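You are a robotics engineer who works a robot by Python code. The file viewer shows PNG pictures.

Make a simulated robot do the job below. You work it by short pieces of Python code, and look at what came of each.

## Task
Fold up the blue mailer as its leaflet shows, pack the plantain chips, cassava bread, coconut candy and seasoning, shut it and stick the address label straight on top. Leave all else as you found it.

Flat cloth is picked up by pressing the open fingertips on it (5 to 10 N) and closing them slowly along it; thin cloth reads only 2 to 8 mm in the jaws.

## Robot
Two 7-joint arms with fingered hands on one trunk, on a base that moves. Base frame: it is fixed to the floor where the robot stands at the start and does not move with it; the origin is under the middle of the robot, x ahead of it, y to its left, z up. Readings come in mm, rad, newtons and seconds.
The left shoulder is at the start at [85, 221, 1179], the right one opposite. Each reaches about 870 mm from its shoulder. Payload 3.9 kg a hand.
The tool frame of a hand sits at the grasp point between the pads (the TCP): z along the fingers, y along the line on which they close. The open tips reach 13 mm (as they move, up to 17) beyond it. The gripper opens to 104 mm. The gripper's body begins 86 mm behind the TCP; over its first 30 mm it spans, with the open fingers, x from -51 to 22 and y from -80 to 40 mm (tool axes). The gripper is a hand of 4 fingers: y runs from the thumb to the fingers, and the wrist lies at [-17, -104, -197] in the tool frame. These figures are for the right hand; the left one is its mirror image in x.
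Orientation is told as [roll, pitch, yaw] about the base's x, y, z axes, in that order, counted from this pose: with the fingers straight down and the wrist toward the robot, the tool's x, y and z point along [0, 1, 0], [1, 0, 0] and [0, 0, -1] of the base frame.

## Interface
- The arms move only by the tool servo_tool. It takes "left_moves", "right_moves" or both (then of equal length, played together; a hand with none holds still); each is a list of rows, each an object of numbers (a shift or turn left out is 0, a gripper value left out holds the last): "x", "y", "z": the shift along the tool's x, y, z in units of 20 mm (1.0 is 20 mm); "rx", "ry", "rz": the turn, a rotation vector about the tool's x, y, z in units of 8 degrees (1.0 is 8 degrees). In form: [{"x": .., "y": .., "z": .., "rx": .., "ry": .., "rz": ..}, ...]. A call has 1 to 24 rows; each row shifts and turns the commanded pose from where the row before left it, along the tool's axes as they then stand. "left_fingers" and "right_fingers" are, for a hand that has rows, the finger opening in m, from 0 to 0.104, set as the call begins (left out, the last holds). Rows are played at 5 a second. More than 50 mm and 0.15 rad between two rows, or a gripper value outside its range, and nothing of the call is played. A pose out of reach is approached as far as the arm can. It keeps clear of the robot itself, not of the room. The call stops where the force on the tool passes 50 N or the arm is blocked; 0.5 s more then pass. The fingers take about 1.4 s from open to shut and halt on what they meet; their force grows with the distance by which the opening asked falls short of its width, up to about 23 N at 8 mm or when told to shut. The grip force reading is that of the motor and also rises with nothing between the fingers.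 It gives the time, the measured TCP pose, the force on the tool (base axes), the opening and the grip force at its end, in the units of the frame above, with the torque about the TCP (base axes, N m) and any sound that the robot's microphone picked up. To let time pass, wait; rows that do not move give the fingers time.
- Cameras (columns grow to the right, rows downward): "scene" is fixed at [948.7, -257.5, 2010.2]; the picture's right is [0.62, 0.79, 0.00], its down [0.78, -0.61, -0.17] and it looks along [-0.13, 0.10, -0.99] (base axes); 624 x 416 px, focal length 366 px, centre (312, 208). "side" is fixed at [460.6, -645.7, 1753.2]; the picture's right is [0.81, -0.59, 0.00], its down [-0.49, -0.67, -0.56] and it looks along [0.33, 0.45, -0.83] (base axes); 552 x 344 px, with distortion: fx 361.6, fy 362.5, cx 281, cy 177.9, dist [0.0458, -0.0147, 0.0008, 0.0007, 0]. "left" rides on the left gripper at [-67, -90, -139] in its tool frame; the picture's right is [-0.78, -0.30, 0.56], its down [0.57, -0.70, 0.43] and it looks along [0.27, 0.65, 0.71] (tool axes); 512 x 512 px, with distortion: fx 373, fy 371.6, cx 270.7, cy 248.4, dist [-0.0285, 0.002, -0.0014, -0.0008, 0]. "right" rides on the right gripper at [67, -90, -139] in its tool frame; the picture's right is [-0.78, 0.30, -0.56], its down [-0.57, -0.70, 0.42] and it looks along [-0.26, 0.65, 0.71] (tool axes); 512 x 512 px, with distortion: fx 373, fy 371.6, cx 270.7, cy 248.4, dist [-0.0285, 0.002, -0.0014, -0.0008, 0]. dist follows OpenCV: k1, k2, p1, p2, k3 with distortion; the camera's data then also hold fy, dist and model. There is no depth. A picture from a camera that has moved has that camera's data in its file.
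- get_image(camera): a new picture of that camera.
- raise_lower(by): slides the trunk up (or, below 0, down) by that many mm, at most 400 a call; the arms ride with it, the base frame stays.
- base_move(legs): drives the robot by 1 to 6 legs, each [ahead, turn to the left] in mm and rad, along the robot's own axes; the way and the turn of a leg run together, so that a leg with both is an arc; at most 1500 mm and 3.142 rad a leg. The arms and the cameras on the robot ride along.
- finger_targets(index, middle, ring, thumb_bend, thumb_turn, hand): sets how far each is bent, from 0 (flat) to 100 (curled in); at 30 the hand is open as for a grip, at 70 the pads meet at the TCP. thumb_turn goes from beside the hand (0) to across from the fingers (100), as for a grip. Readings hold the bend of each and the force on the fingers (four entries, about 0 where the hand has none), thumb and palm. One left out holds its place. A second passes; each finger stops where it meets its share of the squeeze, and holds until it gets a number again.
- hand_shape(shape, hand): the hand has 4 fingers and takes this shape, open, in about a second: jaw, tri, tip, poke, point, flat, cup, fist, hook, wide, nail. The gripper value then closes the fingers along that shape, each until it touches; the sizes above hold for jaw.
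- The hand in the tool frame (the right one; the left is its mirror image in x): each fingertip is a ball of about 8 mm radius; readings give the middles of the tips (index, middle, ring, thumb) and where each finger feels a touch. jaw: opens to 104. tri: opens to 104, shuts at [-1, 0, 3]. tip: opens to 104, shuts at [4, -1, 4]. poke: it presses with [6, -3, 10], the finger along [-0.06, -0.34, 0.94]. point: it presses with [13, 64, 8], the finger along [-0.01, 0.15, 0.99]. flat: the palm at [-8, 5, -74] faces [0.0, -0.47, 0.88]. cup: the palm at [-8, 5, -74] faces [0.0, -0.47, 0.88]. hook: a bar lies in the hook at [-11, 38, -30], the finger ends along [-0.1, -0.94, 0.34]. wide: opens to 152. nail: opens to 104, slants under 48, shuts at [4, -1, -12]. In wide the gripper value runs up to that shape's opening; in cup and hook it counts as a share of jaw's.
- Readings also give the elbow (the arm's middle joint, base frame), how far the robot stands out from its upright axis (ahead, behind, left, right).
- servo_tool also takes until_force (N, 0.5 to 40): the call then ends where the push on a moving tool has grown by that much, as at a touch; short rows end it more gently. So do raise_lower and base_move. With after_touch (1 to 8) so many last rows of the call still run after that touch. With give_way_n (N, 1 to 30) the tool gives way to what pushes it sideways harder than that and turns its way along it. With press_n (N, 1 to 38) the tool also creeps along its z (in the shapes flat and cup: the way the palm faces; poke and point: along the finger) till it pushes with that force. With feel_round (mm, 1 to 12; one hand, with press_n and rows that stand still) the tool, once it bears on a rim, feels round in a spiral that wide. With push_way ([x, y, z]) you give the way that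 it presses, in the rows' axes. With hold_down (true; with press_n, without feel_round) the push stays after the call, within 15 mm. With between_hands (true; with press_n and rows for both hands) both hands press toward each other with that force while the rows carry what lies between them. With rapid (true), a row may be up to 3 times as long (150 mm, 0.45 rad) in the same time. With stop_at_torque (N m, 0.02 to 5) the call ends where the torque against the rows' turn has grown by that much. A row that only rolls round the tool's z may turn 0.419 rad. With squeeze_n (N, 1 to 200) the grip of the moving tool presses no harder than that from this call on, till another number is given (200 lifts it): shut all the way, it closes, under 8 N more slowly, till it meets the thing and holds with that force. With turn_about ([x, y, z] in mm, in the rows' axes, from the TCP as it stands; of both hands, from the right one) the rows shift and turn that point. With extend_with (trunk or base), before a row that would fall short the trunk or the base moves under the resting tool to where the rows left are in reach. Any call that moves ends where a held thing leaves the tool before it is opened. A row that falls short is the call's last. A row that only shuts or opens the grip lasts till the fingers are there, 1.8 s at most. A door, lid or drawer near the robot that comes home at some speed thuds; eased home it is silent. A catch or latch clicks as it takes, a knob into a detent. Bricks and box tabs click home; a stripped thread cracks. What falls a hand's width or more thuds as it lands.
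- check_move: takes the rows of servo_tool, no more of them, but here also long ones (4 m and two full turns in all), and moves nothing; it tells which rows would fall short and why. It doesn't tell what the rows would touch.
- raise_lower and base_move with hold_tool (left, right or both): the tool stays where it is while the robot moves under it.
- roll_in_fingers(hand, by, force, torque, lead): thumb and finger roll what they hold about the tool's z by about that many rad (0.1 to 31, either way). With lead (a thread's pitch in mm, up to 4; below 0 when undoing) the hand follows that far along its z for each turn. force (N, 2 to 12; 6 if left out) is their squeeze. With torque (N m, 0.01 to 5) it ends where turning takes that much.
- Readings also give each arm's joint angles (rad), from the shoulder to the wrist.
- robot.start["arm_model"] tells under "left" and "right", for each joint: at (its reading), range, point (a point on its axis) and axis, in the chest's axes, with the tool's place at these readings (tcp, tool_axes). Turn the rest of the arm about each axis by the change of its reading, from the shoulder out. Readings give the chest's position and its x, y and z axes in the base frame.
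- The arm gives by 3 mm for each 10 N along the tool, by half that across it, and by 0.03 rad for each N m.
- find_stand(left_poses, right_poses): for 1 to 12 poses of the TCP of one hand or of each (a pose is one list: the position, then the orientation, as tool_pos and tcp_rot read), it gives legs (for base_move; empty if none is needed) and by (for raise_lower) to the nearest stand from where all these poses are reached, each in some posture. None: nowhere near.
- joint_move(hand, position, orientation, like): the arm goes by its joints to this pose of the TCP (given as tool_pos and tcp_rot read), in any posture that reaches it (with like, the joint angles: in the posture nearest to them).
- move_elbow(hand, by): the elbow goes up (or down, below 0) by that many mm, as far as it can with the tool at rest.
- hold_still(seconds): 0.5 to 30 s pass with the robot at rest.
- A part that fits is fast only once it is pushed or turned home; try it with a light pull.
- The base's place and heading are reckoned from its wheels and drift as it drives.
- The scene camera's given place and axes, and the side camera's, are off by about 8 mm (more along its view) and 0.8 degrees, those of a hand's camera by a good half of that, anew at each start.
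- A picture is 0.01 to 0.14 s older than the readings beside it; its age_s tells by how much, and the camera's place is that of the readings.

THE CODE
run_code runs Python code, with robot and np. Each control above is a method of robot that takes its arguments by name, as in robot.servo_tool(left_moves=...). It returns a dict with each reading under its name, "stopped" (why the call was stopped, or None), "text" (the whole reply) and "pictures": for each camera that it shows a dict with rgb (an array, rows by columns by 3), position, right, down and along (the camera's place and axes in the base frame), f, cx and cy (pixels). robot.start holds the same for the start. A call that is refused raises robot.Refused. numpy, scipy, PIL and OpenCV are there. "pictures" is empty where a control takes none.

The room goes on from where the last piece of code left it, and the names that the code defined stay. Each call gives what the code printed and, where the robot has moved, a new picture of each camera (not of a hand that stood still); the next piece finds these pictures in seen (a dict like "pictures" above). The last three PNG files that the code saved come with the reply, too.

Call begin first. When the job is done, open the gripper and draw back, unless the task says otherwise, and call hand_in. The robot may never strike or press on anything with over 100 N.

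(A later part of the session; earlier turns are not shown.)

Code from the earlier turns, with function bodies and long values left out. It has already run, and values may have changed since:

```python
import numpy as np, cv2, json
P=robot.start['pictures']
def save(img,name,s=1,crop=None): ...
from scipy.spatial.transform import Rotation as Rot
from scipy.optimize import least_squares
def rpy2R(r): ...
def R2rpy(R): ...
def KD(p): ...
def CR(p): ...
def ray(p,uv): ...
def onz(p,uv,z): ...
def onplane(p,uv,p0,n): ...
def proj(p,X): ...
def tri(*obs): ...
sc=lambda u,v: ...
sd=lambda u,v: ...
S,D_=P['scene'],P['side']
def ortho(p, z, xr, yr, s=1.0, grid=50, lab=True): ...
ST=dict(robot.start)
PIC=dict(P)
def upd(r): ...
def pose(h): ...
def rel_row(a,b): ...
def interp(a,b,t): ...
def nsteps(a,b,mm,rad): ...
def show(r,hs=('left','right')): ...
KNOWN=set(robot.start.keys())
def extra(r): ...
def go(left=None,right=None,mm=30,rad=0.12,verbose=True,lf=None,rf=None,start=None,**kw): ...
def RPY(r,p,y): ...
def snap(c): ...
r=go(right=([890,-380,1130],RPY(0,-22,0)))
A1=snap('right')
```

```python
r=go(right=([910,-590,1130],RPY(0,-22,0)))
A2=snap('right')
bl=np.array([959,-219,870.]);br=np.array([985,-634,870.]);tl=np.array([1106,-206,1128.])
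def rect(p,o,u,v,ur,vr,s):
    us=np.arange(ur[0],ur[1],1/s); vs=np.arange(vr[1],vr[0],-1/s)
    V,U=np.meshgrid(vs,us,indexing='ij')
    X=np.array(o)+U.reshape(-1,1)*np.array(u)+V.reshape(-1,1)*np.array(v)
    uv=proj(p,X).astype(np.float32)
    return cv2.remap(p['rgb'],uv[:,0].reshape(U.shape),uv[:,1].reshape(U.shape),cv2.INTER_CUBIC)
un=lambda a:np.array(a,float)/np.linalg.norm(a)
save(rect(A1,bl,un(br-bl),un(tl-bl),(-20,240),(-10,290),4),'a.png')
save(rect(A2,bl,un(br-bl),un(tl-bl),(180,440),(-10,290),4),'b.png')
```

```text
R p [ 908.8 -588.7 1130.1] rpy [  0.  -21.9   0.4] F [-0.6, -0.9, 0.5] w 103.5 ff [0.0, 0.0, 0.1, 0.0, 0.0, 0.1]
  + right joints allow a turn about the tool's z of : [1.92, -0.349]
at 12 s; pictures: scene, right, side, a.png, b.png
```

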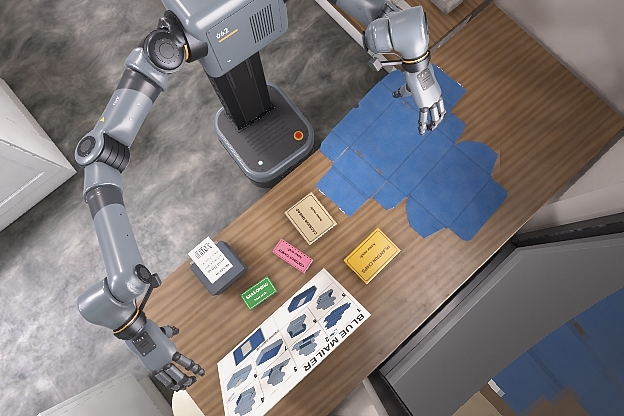

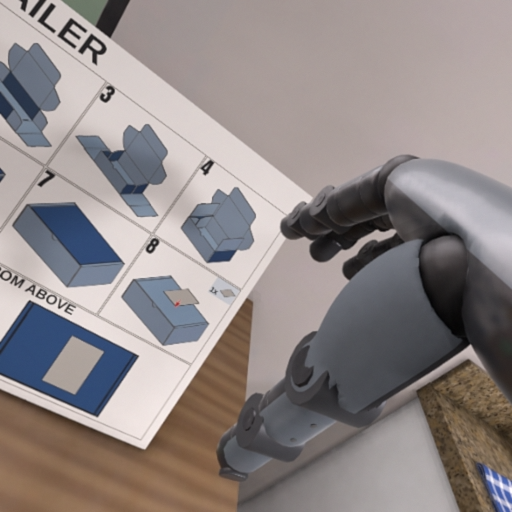

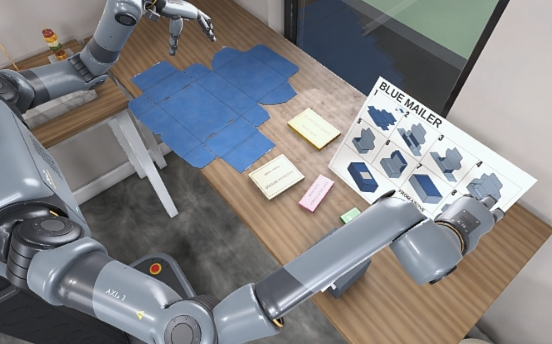

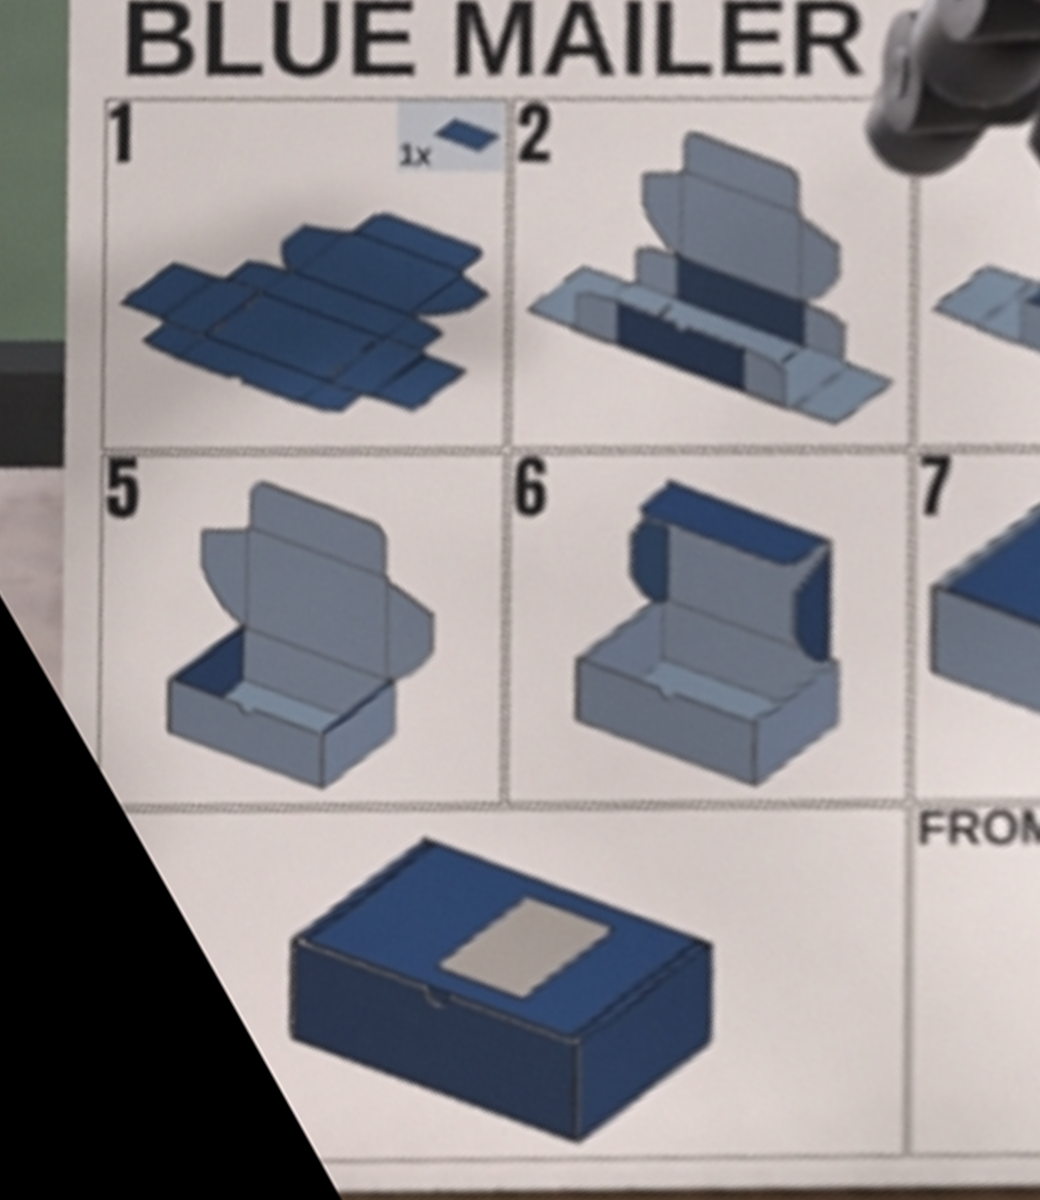

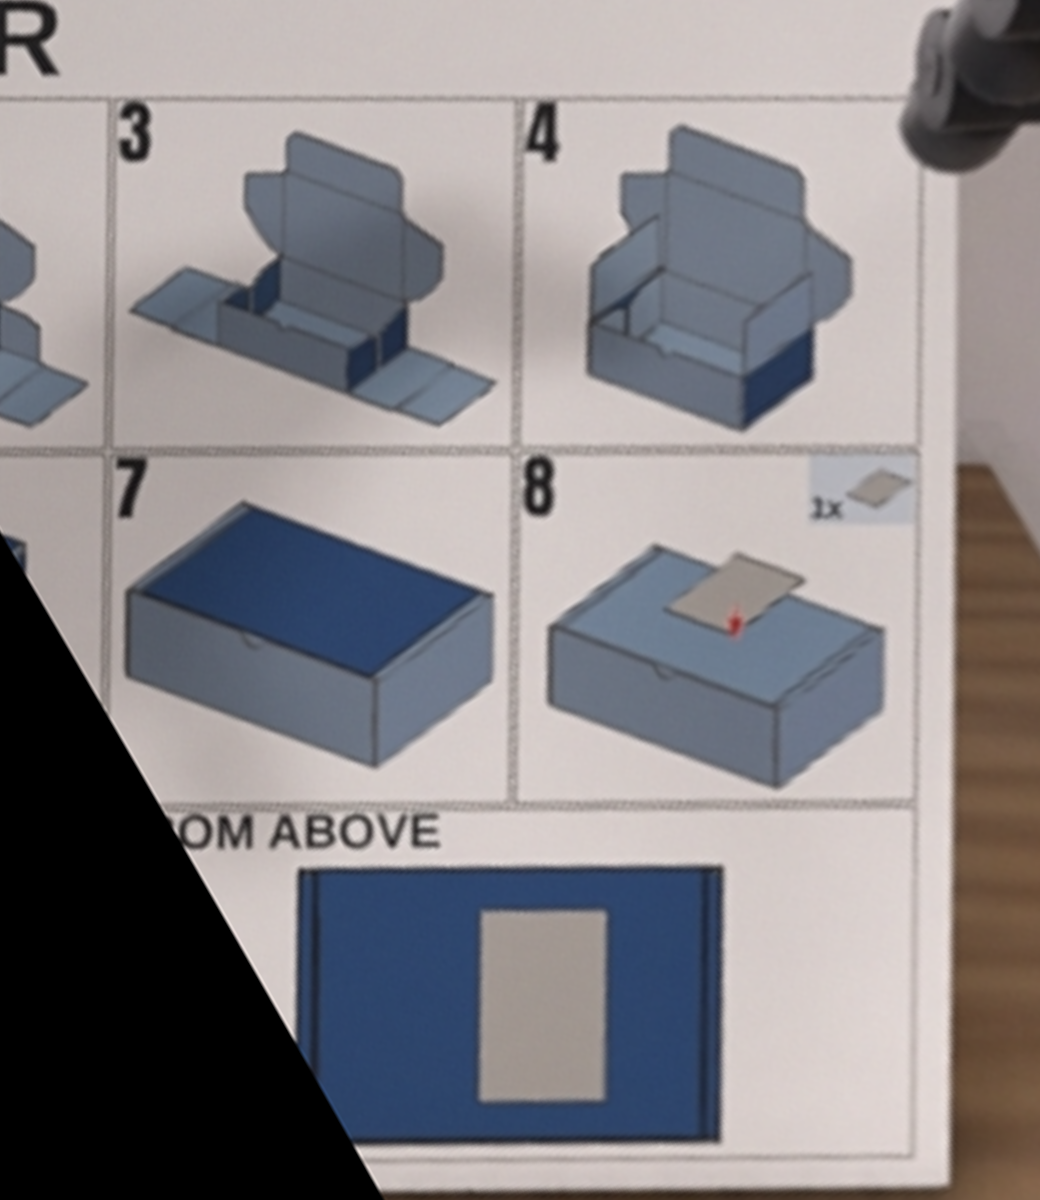

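```python
r=go(right=[([760,-500,1150],RPY(0,-10,0)),([700,-150,1150],RPY(0,0,0))])
save(P['side'],'a.png',4,(0,0,230,240))
save(P['scene'],'b.png',5,(330,0,520,120))
save(seen['side'],'c.png',5,(0,0,200,160))
print(ST['left_elbow'],ST['right_elbow'])
```

```text
R p [ 700.1 -150.9 1149.3] rpy [-0.1 -0.3 -0.1] F [0.3, -0.7, 0.0] w 103.5 ff [0.0, 0.0, 0.0, 0.1, 0.1, 0.1]
  + right joints allow a turn about the tool's z of : [0.698, -1.92]
[501.4, 367.3, 1055.9] [336.3, -399.9, 1395.8]
at 16 s; pictures: scene, right, side, a.png, b.png, c.png
```

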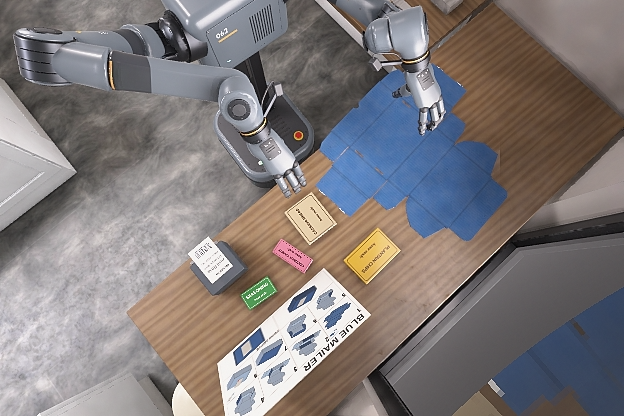

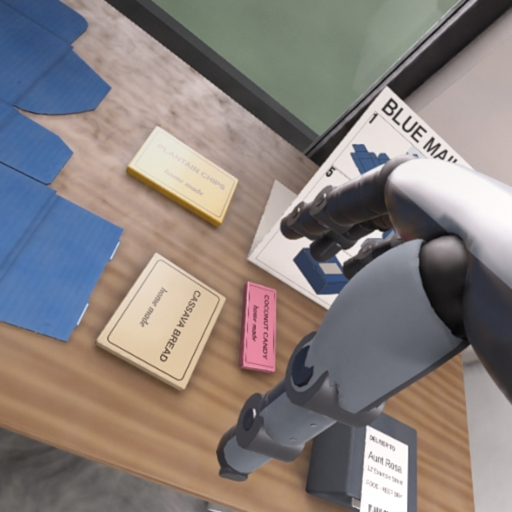

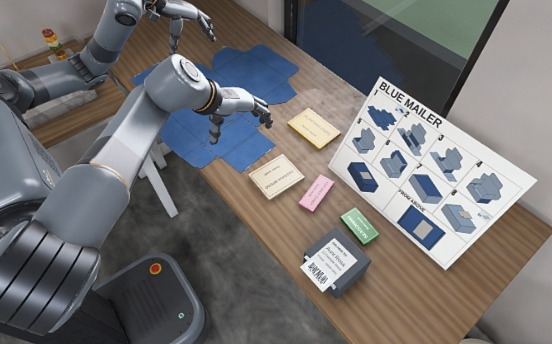

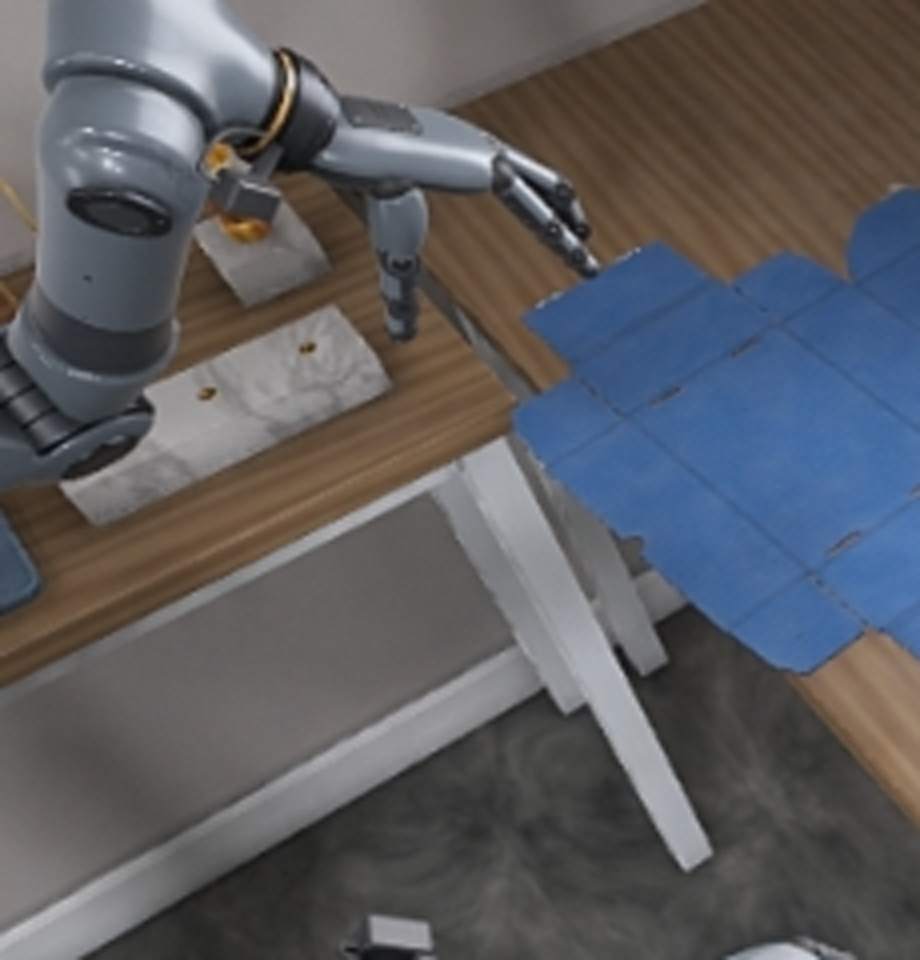

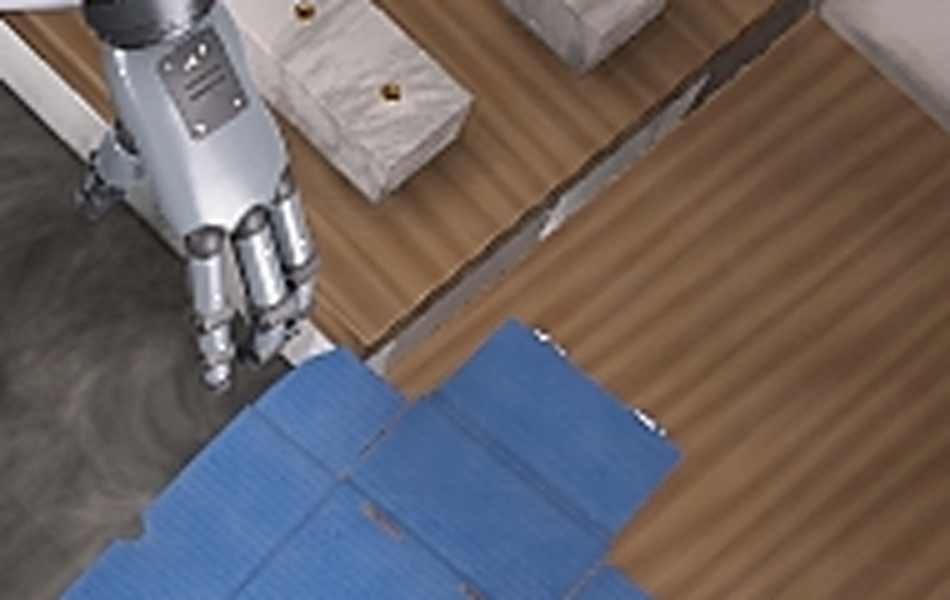

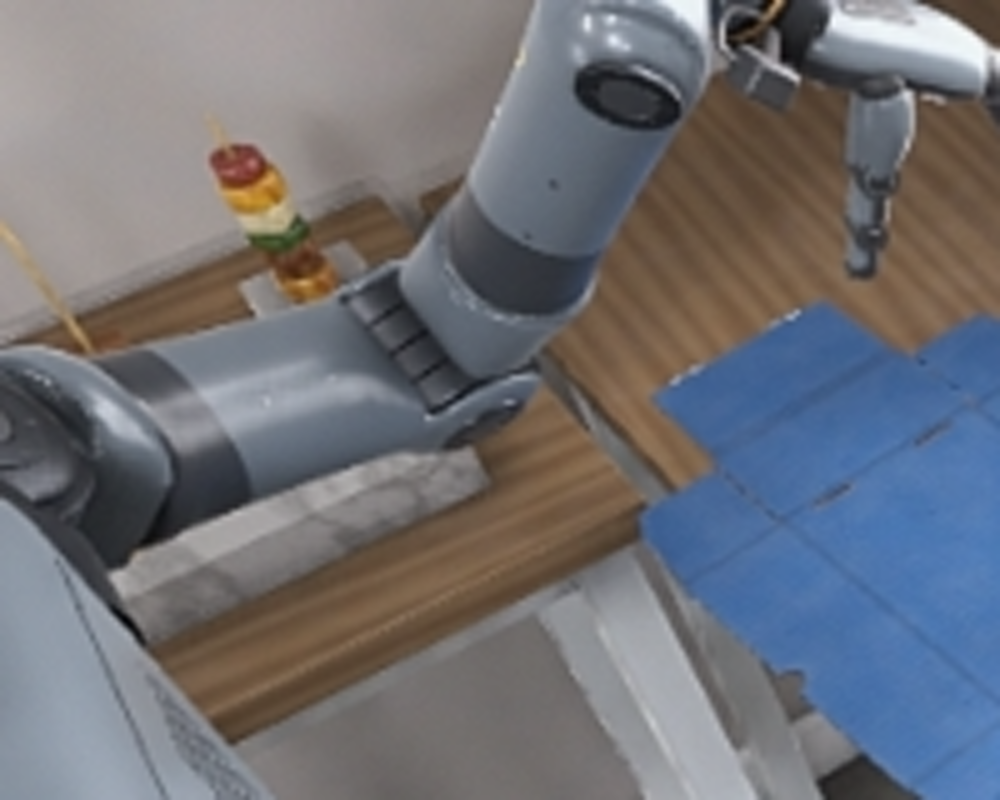

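```python
print('foot',onz(D_,(173,216),0),onz(D_,(143,176),0),onz(D_,(163,166),0))
print('side table corner',tri((S,(330+368/5,345/5)),(D_,(512/4,402/4))))
print('hole',tri((S,(330+391/5,93/5)),(D_,(308/4,347/4))))
kb=onz(D_,(61,57),895);print('kebab base',kb, onplane(D_,(42,23),kb,[0,1,0]))
k2=onz(D_,(22,75),870);print('skewer',k2,onplane(D_,(0,44),k2,[0,1,0]))
AM=robot.start['arm_model']
def fk(h,q,full=False):
    m=AM[h]; R=np.eye(3); t=np.zeros(3); pts=[];axs=[]
    for i in range(7):
        p=R@np.array(m['point'][i])+t; a=R@un(m['axis'][i]); pts.append(p);axs.append(a)
        Q=Rot.from_rotvec(a*(q[i]-m['at'][i])).as_matrix()
        R=Q@R; t=Q@(t-p)+p
    tp=R@np.array(m['tcp'])+t; TR=R@np.array(m['tool_axes']).T
    return (tp,TR,np.array(pts),np.array(axs)) if full else (tp,TR)
def chest(): return np.array(ST['chest position']),np.array(ST['chest axes']).T
for h in('left','right'):
    c,C=chest(); tp,TR,pts,_=fk(h,ST[h+'_joint angles'],True); print(h,c+C@tp,pose(h)[0],c+C@pts[3],ST[h+'_elbow'],ST[h+'_joint angles'])
```

```text
foot [541.6 462.7   0. ] [520.9 805.1   0. ] [646.5 802.7   0. ]
side table corner (array([593.8, 423. , 843.9]), array([13.7, 13.7]))
hole (array([474.7, 529.5, 890. ]), array([13.3, 13.3]))
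kebab base [472.8 726.5 895. ] [ 477.3  726.5 1026.8]
skewer [330.1 744.9 870. ] [333.2 744.9 995.3]
left [ 772.1  198.9 1130.5] [ 772.4  197.6 1129.7] [ 503.   367.2 1056.6] [501.4, 367.3, 1055.9] [0.82, 0.688, -0.218, 2.075, 0.716, -1.986, 0.721]
right [ 699.6 -149.4 1150.4] [ 700.1 -150.9 1149.3] [ 334.3 -399.7 1395.3] [336.3, -399.9, 1395.8] [-0.309, 2.435, 0.759, 2.264, 1.751, -0.942, 1.243]
at 16 s; pictures: none, as the robot has not moved
```

```python
r=upd(robot.raise_lower(by=200))
r=upd(robot.base_move(legs=[[-130,0],[0,0.58],[205,0],[0,-0.425]])); show(r); print(ST['robot x, y, heading'])
r=upd(robot.raise_lower(by=-130)); show(r); print(ST['chest position'])
r=upd(robot.move_elbow(hand='left',by=200)); print(ST['left_elbow'],ST['left_joint angles'],ST['right_elbow'],ST['right_joint angles'])
```

```text
L p [ 777.1  398.8 1328.6] rpy [0.1 0.1 8.4] F [0.5, 0.0, -0.2] w 103.9 ff [0.0, 0.0, 0.0, 0.1, 0.0, 0.0]
R p [ 758.2   40.7 1350.2] rpy [ 0.  -0.3  8.4] F [0.3, -0.6, 0.5] w 103.5 ff [0.1, 0.0, 0.0, 0.1, 0.1, 0.0]
[240.7, 115.4, 0.142]
L p [ 778.7  396.7 1200.9] rpy [0.1 0.1 8.3] F [-0.4, -0.7, -0.9] w 103.9 ff [0.0, 0.0, 0.1, 0.0, 0.1, 0.0]
R p [ 758.5   41.4 1221.5] rpy [ 0.  -0.3  8.3] F [-0.6, 0.6, 0.0] w 103.5 ff [0.1, 0.1, 0.1, 0.0, 0.1, 0.0]
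[240.8, 115.8, 1244.1]
[399.0, 609.1, 1325.1] [1.415, 1.473, -1.058, 2.159, 1.333, -1.33, 1.079] [435.4, -261.7, 1459.5] [-0.311, 2.426, 0.773, 2.255, 1.763, -0.958, 1.229]
at 29 s; pictures: scene, right, left, side
```

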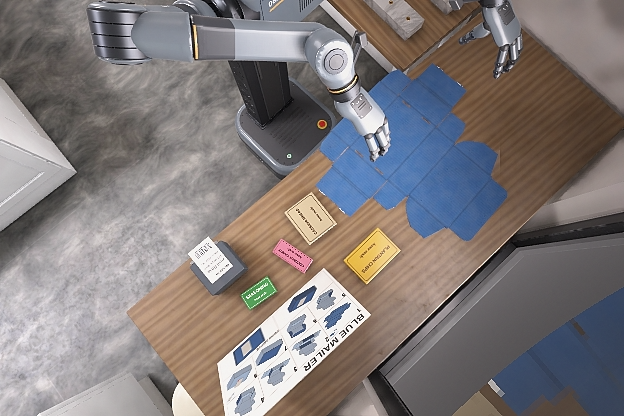

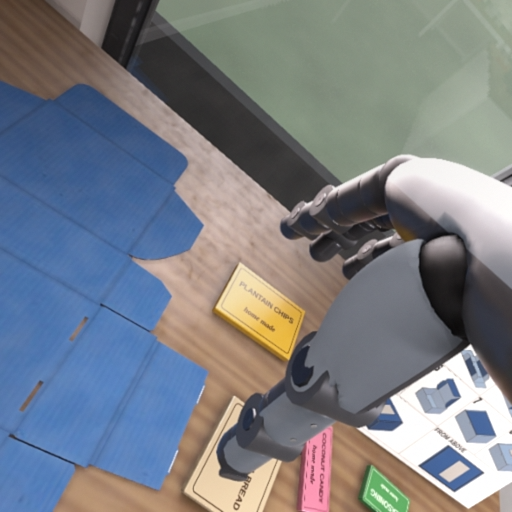

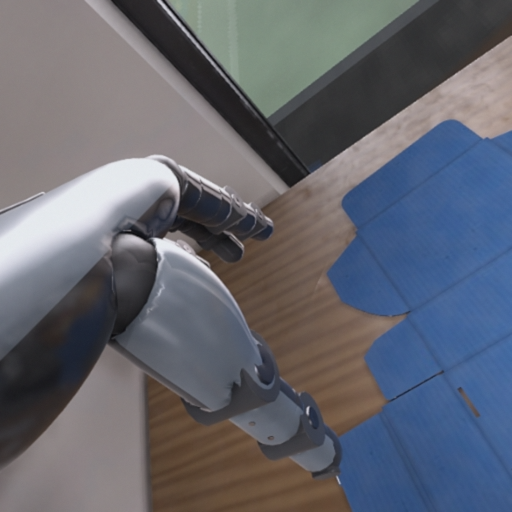

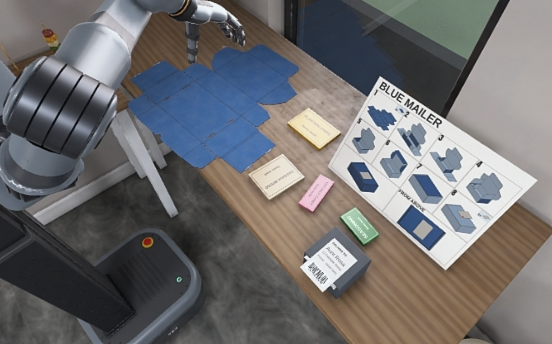

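```python
V={'left':[],'right':[]}
def view(h):
    p=snap(h); p=dict(p); p['pose']=pose(h); V[h].append(p); return p
view('left');view('right')
go(left=([700,520,1200],RPY(0,0,8)))
for pos,o in [([660,90,1150],(0,15,20)),([740,100,1080],(0,20,-10)),([760,170,1100],(0,15,55)),([880,130,1080],(0,15,10)),([680,-20,1020],(0,5,30)),([780,-120,1100],(0,10,10)),([660,-100,1200],(0,0,8))]:
    r=go(right=(pos,RPY(*o))); view('right')
for pos,o in [([640,360,1150],(0,15,-5)),([700,380,1080],(0,20,25)),([760,290,1100],(0,15,-40)),([850,350,1080],(0,15,5)),([640,450,1020],(0,5,-15)),([680,450,1200],(0,0,8))]:
    r=go(left=(pos,RPY(*o))); view('left')
def mosaic(ims,n,s=1):
    ims=[cv2.resize(np.ascontiguousarray(i),None,fx=s,fy=s,interpolation=cv2.INTER_AREA if s<1 else cv2.INTER_CUBIC) for i in ims]
    H=max(i.shape[0] for i in ims);W=max(i.shape[1] for i in ims)
    out=np.zeros((H*int(np.ceil(len(ims)/n)),W*n,3),np.uint8)
    for k,i in enumerate(ims): out[k//n*H:k//n*H+i.shape[0],k%n*W:k%n*W+i.shape[1]]=i
    return out
save(mosaic([p['rgb'] for p in V['right']+V['left']],5,.55),'a.png')
```

```text
L p [ 702.6  521.7 1197.5] rpy [0.  0.1 7.8] F [0.0, -0.3, -0.1] w 103.9 ff [0.1, 0.0, 0.1, 0.0, 0.0, 0.1]
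  + left joints allow a turn about the tool's z of : [2.269, -2.618]
  off left [ 2.6  1.7 -2.5] 0.2
R p [ 660.5   89.9 1151.3] rpy [ 0.1 14.9 20.1] F [-0.5, 0.5, -0.8] w 103.5 ff [0.0, 0.0, 0.0, 0.1, 0.0, 0.0]
  + right joints allow a turn about the tool's z of : [0.524, -1.571]
R p [ 715.4   94.8 1100. ] rpy [ 0.4 18.9 -1.9] F [-0.3, 0.7, -0.6] w 103.5 ff [0.1, 0.0, 0.0, 0.1, 0.0, 0.1]
  + right hand out of reach, approached as far as the arm can : row 4 (row 4: joint 1, 2 at its end (1 is at the shoulder); short by 9.0 mm and 0.035 rad)
  + right joints allow a turn about the tool's z of : [0.0, -1.396]
  off right [-24.6  -5.2  20. ] 8.1
R p [ 717.1   98.9 1099.1] rpy [ 0.6 18.4  1.4] F [-0.4, 0.6, -0.2] w 103.5 ff [0.0, 0.0, 0.0, 0.1, 0.1, 0.0]
  + right hand out of reach, approached as far as the arm can : row 1 (row 1: joint 1, 2 at its end (1 is at the shoulder); short by 6.0 mm and 0.052 rad)
  + right joints allow a turn about the tool's z of : [0.0, -1.396]
  off right [-42.9 -71.1  -0.9] 53.9
R p [ 717.3   98.9 1098.9] rpy [ 0.6 18.4  1.4] F [0.0, 0.6, 0.2] w 103.5 ff [0.0, 0.1, 0.0, 0.1, 0.0, 0.0]
  + right hand out of reach, approached as far as the arm can : row 1 (row 1: joint 1, 2 at its end (1 is at the shoulder); short by 26.0 mm and 0.017 rad)
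  + right joints allow a turn about the tool's z of : [0.0, -1.396]
  off right [-162.7  -31.1   18.9] 9.5
R p [ 691.4   -0.9 1036.5] rpy [ 0.7  7.6 24.8] F [-0.3, -0.6, 0.3] w 103.5 ff [0.0, 0.0, 0.0, 0.1, 0.0, 0.1]
  + right hand out of reach, approached as far as the arm can : row 5 (row 5: joint 1, 4 at its end (1 is at the shoulder); short by 31.0 mm and 0.105 rad)
  + right joints allow a turn about the tool's z of : [0.0, -1.745]
  off right [11.4 19.1 16.5] 6.0
R p [ 779.4 -117.3 1100. ] rpy [ 0.  10.   9.8] F [-0.2, -0.8, -0.1] w 103.5 ff [0.0, 0.1, 0.1, 0.1, 0.1, 0.0]
  + right joints allow a turn about the tool's z of : [1.571, -1.745]
  off right [-0.6  2.7  0. ] 0.2
R p [ 700.6 -105.9 1166.4] rpy [0.  3.4 8.9] F [-0.2, 0.3, 0.3] w 103.5 ff [0.0, 0.0, 0.0, 0.1, 0.0, 0.1]
  + right hand out of reach, approached as far as the arm can : row 5 (row 5: joint 1, 4 at its end (1 is at the shoulder); short by 24.0 mm and 0.035 rad)
  + right joints allow a turn about the tool's z of : [0.0, -3.665]
  off right [ 40.6  -5.9 -33.6] 3.5
L p [ 639.2  357.4 1148.6] rpy [ 0.1 15.  -4.6] F [-0.3, 0.3, 0.8] w 103.9 ff [0.0, 0.0, 0.1, 0.1, 0.0, 0.0]
  + left joints allow a turn about the tool's z of : [3.665, -2.618]
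  off left [-0.8 -2.6 -1.4] 0.4
L p [ 699.4  380.5 1081.2] rpy [ 0.2 19.9 25.1] F [1.3, -0.1, 0.2] w 103.9 ff [0.0, 0.1, 0.1, 0.1, 0.1, 0.0]
  + left joints allow a turn about the tool's z of : [3.84, -2.269]
L p [ 759.8  290.6 1101.7] rpy [  0.1  14.6 -40.5] F [0.0, 0.2, 0.2] w 103.9 ff [0.0, 0.0, 0.0, 0.0, 0.1, 0.1]
  + left joints allow a turn about the tool's z of : [1.92, -3.142]
L p [ 850.7  348.5 1079.6] rpy [-0.1 15.1  5.4] F [-0.9, 0.6, -0.5] w 103.9 ff [0.1, 0.1, 0.1, 0.1, 0.1, 0.0]
  + left joints allow a turn about the tool's z of : [1.745, -1.745]
L p [ 639.3  451.5 1023.7] rpy [  0.2   4.8 -15.1] F [0.1, -0.2, 0.0] w 103.9 ff [0.0, 0.0, 0.0, 0.1, 0.0, 0.0]
  + left joints allow a turn about the tool's z of : [3.665, 0.0]
  off left [-0.7  1.5  3.7] 0.3
L p [ 678.3  450.4 1197.4] rpy [-0.2  0.7  8. ] F [0.3, -1.3, 1.2] w 103.9 ff [0.0, 0.1, 0.0, 0.0, 0.1, 0.1]
  + left joints allow a turn about the tool's z of : [3.665, -1.745]
  off left [-1.7  0.4 -2.6] 0.8
at 52 s; pictures: scene, right, left, side, a.png
```

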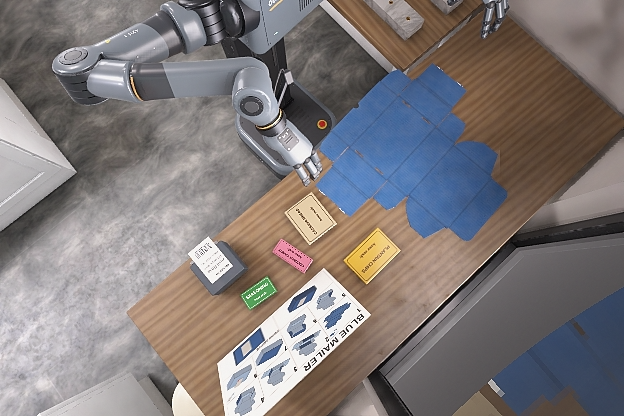

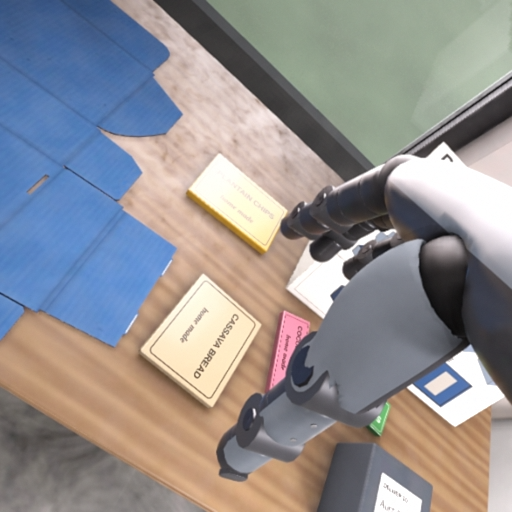

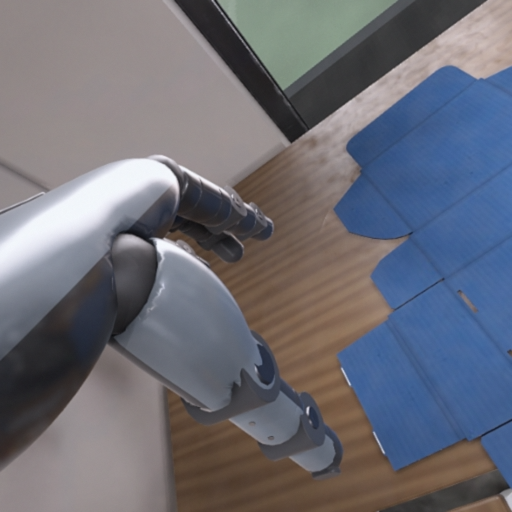

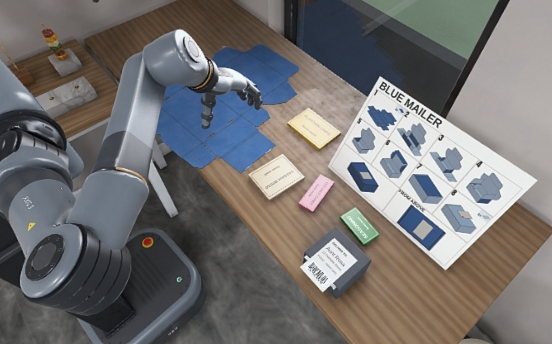

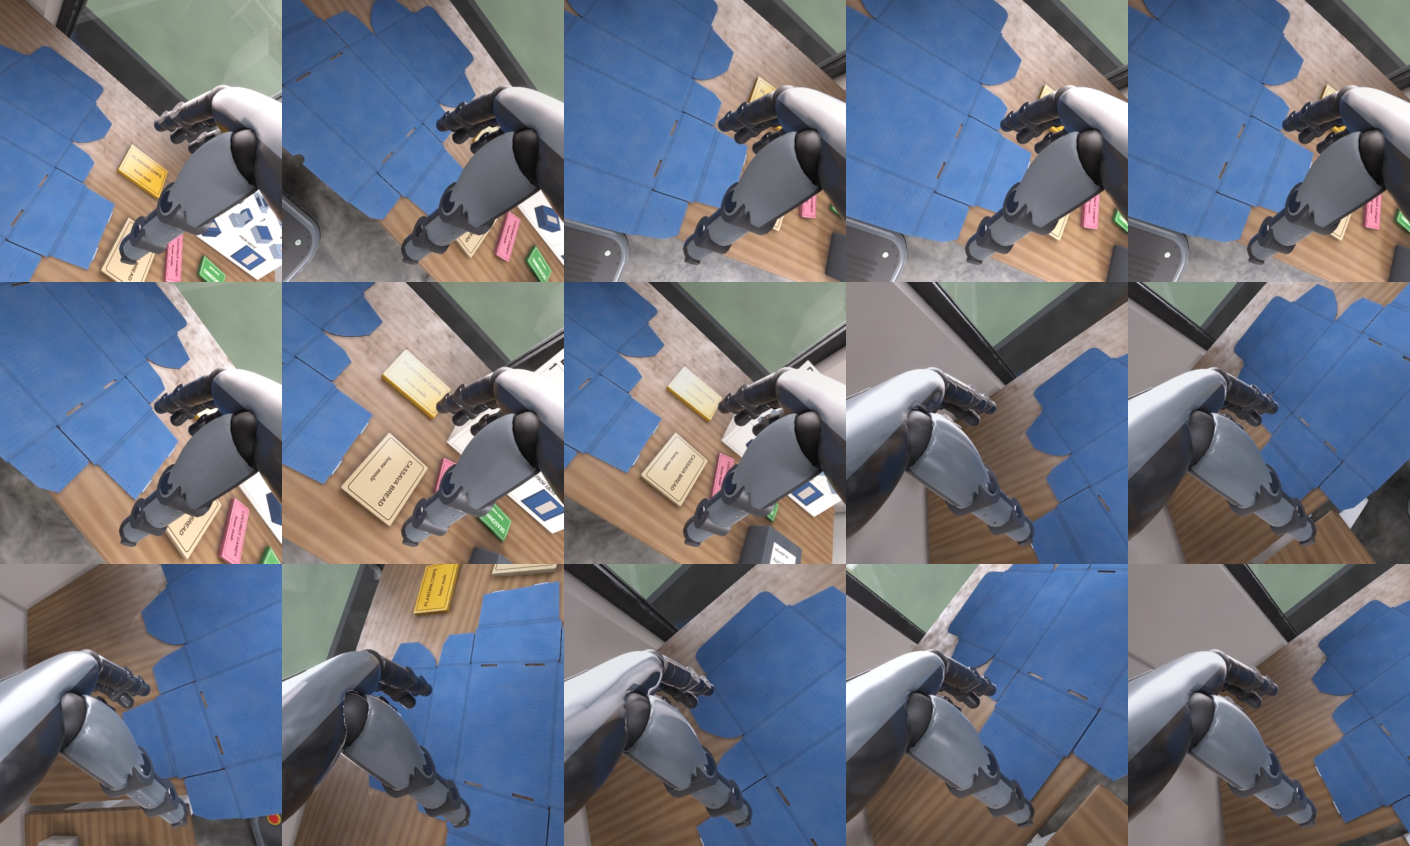

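```python
print(ST['right_joint angles'],ST['left_joint angles'],ST['chest position'])
r=upd(robot.joint_move(hand='right',position=[760,-80,1200],orientation=[0,0,0.14],like=[1.4,1.47,-1.06,2.1,1.33,-1.33,1.08])); show(r); print(ST['right_joint angles'],ST['right_elbow'])
go(left=([700,520,1200],RPY(0,0,8)))
for pos,o in [([760,150,1100],(0,15,55)),([880,130,1080],(0,15,10)),([760,200,1100],(0,20,-15)),([760,-80,1200],(0,0,8))]:
    r=go(right=(pos,RPY(*o))); view('right'); print(ST['right_joint angles'],ST['right_elbow'])
V['scene']=[snap('scene')];V['side']=[snap('side')]
```

```text
[-1.15, 1.717, 1.445, 2.508, 1.524, -1.187, 0.913] [0.363, 2.281, -0.056, 2.395, 1.794, -0.855, 0.925] [243.1, 116.2, 1242.1]
L p [ 678.3  450.3 1197.3] rpy [-0.3  0.6  7.8] F [-0.2, 0.7, 0.2] w 103.9 ff [0.0, 0.0, 0.0, 0.1, 0.0, 0.1]
R p [ 760.   -80.6 1200.5] rpy [-0.1 -0.1  8.1] F [0.0, -0.3, -0.2] w 103.5 ff [0.0, 0.0, 0.0, 0.0, 0.0, 0.1]
[0.942, 1.953, -0.569, 2.426, 1.571, -1.147, 0.972] [405.7, -356.3, 1358.1]
L p [ 698.8  521.2 1200.7] rpy [0.2 0.1 8.4] F [0.5, -0.7, 0.6] w 103.9 ff [0.0, 0.1, 0.0, 0.0, 0.1, 0.0]
  + left joints allow a turn about the tool's z of : [2.094, -1.92]
R p [ 760.4  150.5 1098.9] rpy [-0.1 15.1 54.9] F [-0.3, -0.6, -0.5] w 103.5 ff [0.0, 0.1, 0.0, 0.1, 0.1, 0.0]
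  + right joints allow a turn about the tool's z of : [2.967, -2.094]
[1.218, 0.937, -0.929, 2.039, 1.395, -1.447, 0.496] [623.6, -217.4, 1231.0]
R p [ 881.1  131.1 1081.1] rpy [ 0.2 14.9 10. ] F [-0.7, 0.2, 0.5] w 103.5 ff [0.0, 0.0, 0.0, 0.0, 0.1, 0.0]
  + right joints allow a turn about the tool's z of : [1.571, -1.745]
[1.283, 0.812, -1.04, 1.662, 1.159, -1.506, 1.037] [634.0, -180.2, 1236.3]
R p [ 758.3  199.8 1098.2] rpy [ -0.2  19.9 -15. ] F [-0.2, 0.9, -0.4] w 103.5 ff [0.1, 0.0, 0.0, 0.1, 0.0, 0.1]
  + right joints allow a turn about the tool's z of : [1.571, -3.142]
[1.405, 0.721, -1.1, 1.911, 1.302, -1.784, 1.815] [646.0, -145.0, 1254.7]
R p [ 764.3  -81.  1201.2] rpy [0.3 0.1 7.9] F [-0.2, 0.1, -0.1] w 103.5 ff [0.0, 0.0, 0.0, 0.1, 0.1, 0.0]
  + right joints allow a turn about the tool's z of : [2.443, -3.665]
  off right [ 4.3 -1.   1.2] 0.3
[1.031, 1.946, -0.667, 2.423, 1.562, -1.148, 0.972] [405.9, -356.1, 1355.4]
at 66 s; pictures: scene, right, left, side
```

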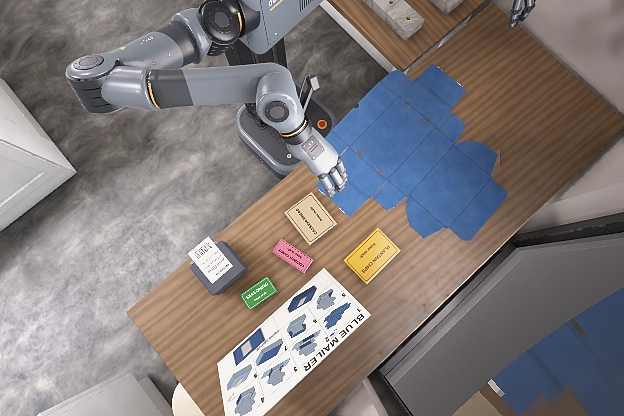

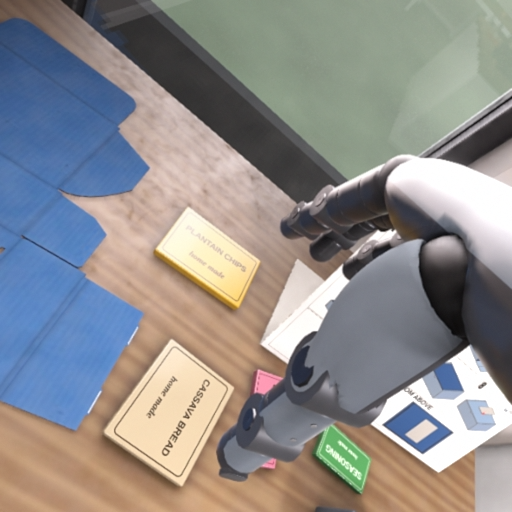

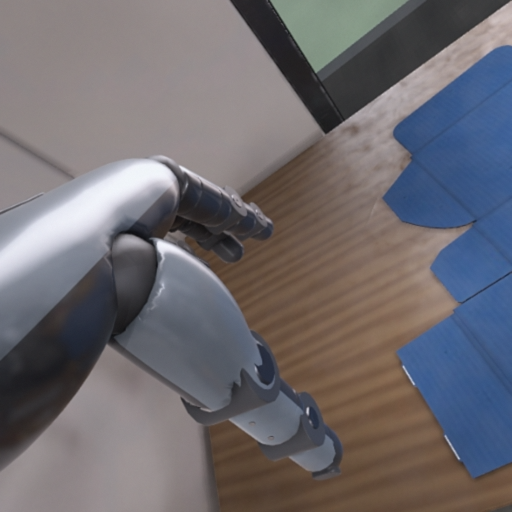

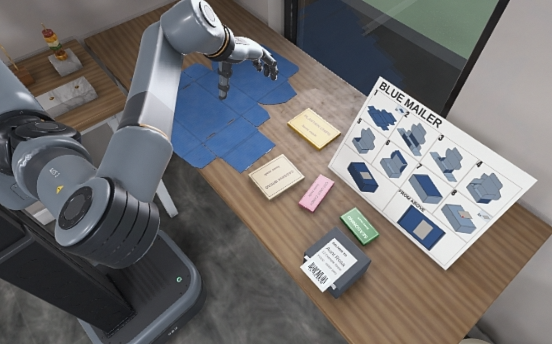

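```python
HM={'right':np.array([(275,225),(300,195),(400,150),(512,175),(512,410),(470,355),(385,430),(300,468),(245,488),(212,482),(213,430),(238,388),(283,348),(335,285),(303,264)]),
    'left':np.array([(0,200),(160,148),(282,218),(250,265),(220,270),(264,328),(322,398),(348,445),(344,484),(300,480),(180,424),(110,355),(0,485)])}
def hmask(c,shape):
    m=np.full(shape[:2],255,np.uint8)
    if c in HM: cv2.fillPoly(m,[HM[c].astype(np.int32)],0)
    return m
CAL={c:np.zeros(6) for c in('left','right','scene','side')}
def cal(p,c,x=None):
    x=CAL[c] if x is None else x
    q=dict(p); M=CR(p); 
    u,_,vt=np.linalg.svd(M); M=u@vt
    q['position']=np.array(p['position'])+M.T@x[:3]
    M2=Rot.from_rotvec(x[3:]).as_matrix()@M
    q['right'],q['down'],q['along']=M2
    return q
XR=(540,1220);YR=(-120,580);SS=2.0
def feat_img(im):
    im=im.astype(np.float32); g=np.log(im.mean(2)+10); b=(im[...,2]-im[...,0])/(im.sum(2)+20)
    f=np.dstack([(g-cv2.GaussianBlur(g,(0,0),8))*1.0,b*2]); return cv2.GaussianBlur(f,(0,0),1.0)
def build(z):
    out=[]
    for c in V:
        for p in V[c]:
            q=cal(p,c); im=ortho(q,z,XR,YR,SS,0)
            qm=dict(q); qm['rgb']=hmask(c,p['rgb'].shape); m=ortho(qm,z,XR,YR,SS,0)>250
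            out.append((c,p,q,im,m,feat_img(im)))
    return out
O=build(857)
save(mosaic([o[3]*o[4][...,None] for o in O],6,.17),'a.png')
```

```text
at 66 s; pictures: a.png
```

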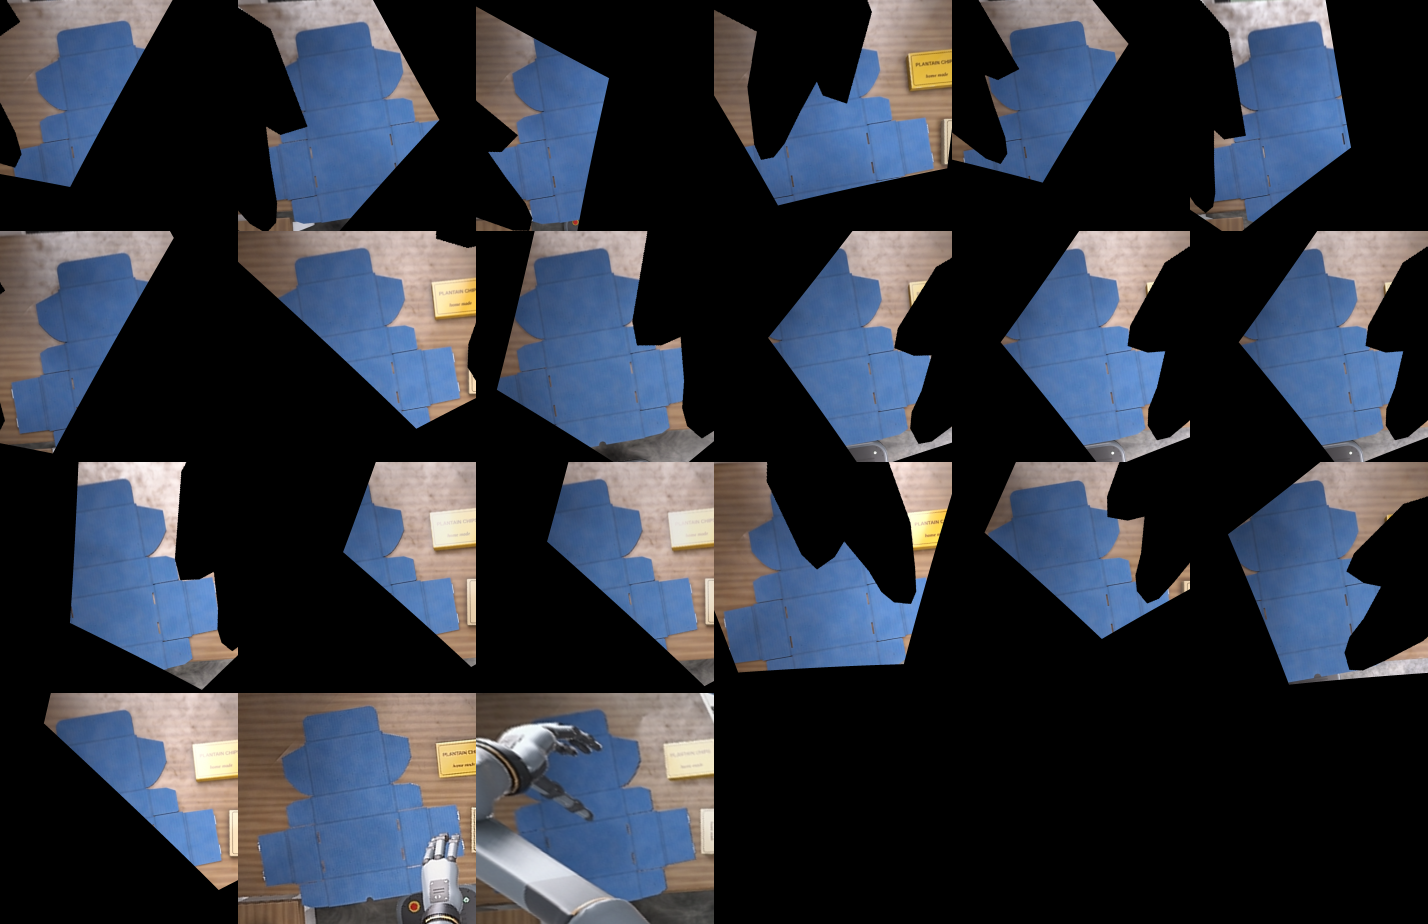

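```python
V['scene']=[P['scene']];V['side']=[P['side']]
O=build(857)
# anchors from colour corners in the hand views
def px(X): return ((YR[1]-X[1])*SS,(XR[1]-X[0])*SS)
def xy(u,v): return np.array([XR[1]-v/SS,YR[1]-u/SS])
anch=[(1160,200),(1088,178),(1070,100),(1010,90),(935,145),(932,70),(865,50),(872,-45),(720,-68),(702,15),(690,100),(628,10),(600,210),(568,405),(636,425),(628,517),(778,540),(795,455),(860,447),(898,385),(1015,465),(1055,410),(1130,395),(815,125),(728,110),(775,360),(690,347),(853,125)]
def match(O,anch,h=36,sr=50):
    obs=[]
    for ai,a in enumerate(anch):
        u,v=[int(round(t)) for t in px(a)]
        ok=[i for i,o in enumerate(O) if v-h-8>0 and u-h-8>0 and o[4][v-h-8:v+h+9,u-h-8:u+h+9].all() and v+h+9<o[4].shape[0]]
        if len(ok)<3: continue
        ref=min([i for i in ok if O[i][0] in('left','right')],key=lambda i:np.linalg.norm(O[i][2]['position']-[a[0],a[1],857])**2/(O[i][2]['position'][2]-857))
        T=O[ref][5][v-h:v+h+1,u-h:u+h+1]
        for i in ok:
            u0,v0=max(0,u-h-sr),max(0,v-h-sr)
            Wd=O[i][5][v0:v+h+sr+1,u0:u+h+sr+1]
            m=cv2.matchTemplate(Wd,T,cv2.TM_CCOEFF_NORMED); _,s,_,(x,y)=cv2.minMaxLoc(m)
            if s<.75 or x in(0,m.shape[1]-1) or y in (0,m.shape[0]-1): continue
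            dx=(m[y,x-1]-m[y,x+1])/(2*(m[y,x-1]-2*m[y,x]+m[y,x+1])); dy=(m[y-1,x]-m[y+1,x])/(2*(m[y-1,x]-2*m[y,x]+m[y+1,x]))
            X=xy(u0+x+dx+h,v0+y+dy+h)
            obs.append((ai,i,proj(O[i][2],[X[0],X[1],857])[0]))
    return obs
def adjust(O,obs,anch):
    cs=['left','right','scene','side']
    def res(x):
        C={c:x[6*k:6*k+6] for k,c in enumerate(cs)}; z=x[24]; A=x[25:].reshape(-1,2)
        r=[]
        for i,o in enumerate(O):
            ob=[b for b in obs if b[1]==i]
            if not ob: continue
            q=cal(o[1],o[0],C[o[0]]); X=np.array([[*A[b[0]],z] for b in ob])
            r.append(((proj(q,X)-np.array([b[2] for b in ob]))/0.7).ravel())
        for c in cs:
            s=(4,.007) if c in('left','right') else (12,.014)
            r.append(C[c][:3]/s[0]);r.append(C[c][3:]/s[1])
        r.append((A-np.array(anch)).ravel()/100)
        return np.concatenate(r)
    x0=np.concatenate([CAL[c] for c in cs]+[[857],np.array(anch,float).ravel()])
    s=least_squares(res,x0,loss='soft_l1',x_scale=np.r_[np.tile([1,1,1,.002,.002,.002],4),np.ones(len(x0)-24)],max_nfev=30)
    for k,c in enumerate(cs): CAL[c]=s.x[6*k:6*k+6]; print(c,CAL[c][:3],np.degrees(CAL[c][3:]).round(2).tolist())
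    print('z',s.x[24],'med res',np.median(np.abs(s.fun))*.7,len(obs)); return s.x[24]
obs=match(O,anch); zb=adjust(O,obs,anch)
O=build(857); obs=match(O,anch,sr=16); zb=adjust(O,obs,anch)
```

```text
left [-2.1  2.7 -5.1] [-0.45, -0.13, 0.43]
right [-4.4 -0.3 -3.9] [0.05, -0.06, 0.09]
scene [ 6.3 -5.1  1.4] [-1.08, 0.14, 0.67]
side [ 0.7 -0.7 -0.7] [0.15, 0.35, -0.07]
z 864.0103738774178 med res 0.23191581145294643 235
left [-2.1  2.7 -5.3] [-0.46, -0.12, 0.42]
right [-4.4 -0.4 -4.1] [0.05, -0.08, 0.09]
scene [ 5.8 -5.6  0.8] [-1.05, 0.12, 0.66]
side [-0.3 -0.   0.2] [0.1, 0.33, -0.13]
z 864.265222429808 med res 0.21644830941612267 232
at 66 s; pictures: none, as the robot has not moved
```

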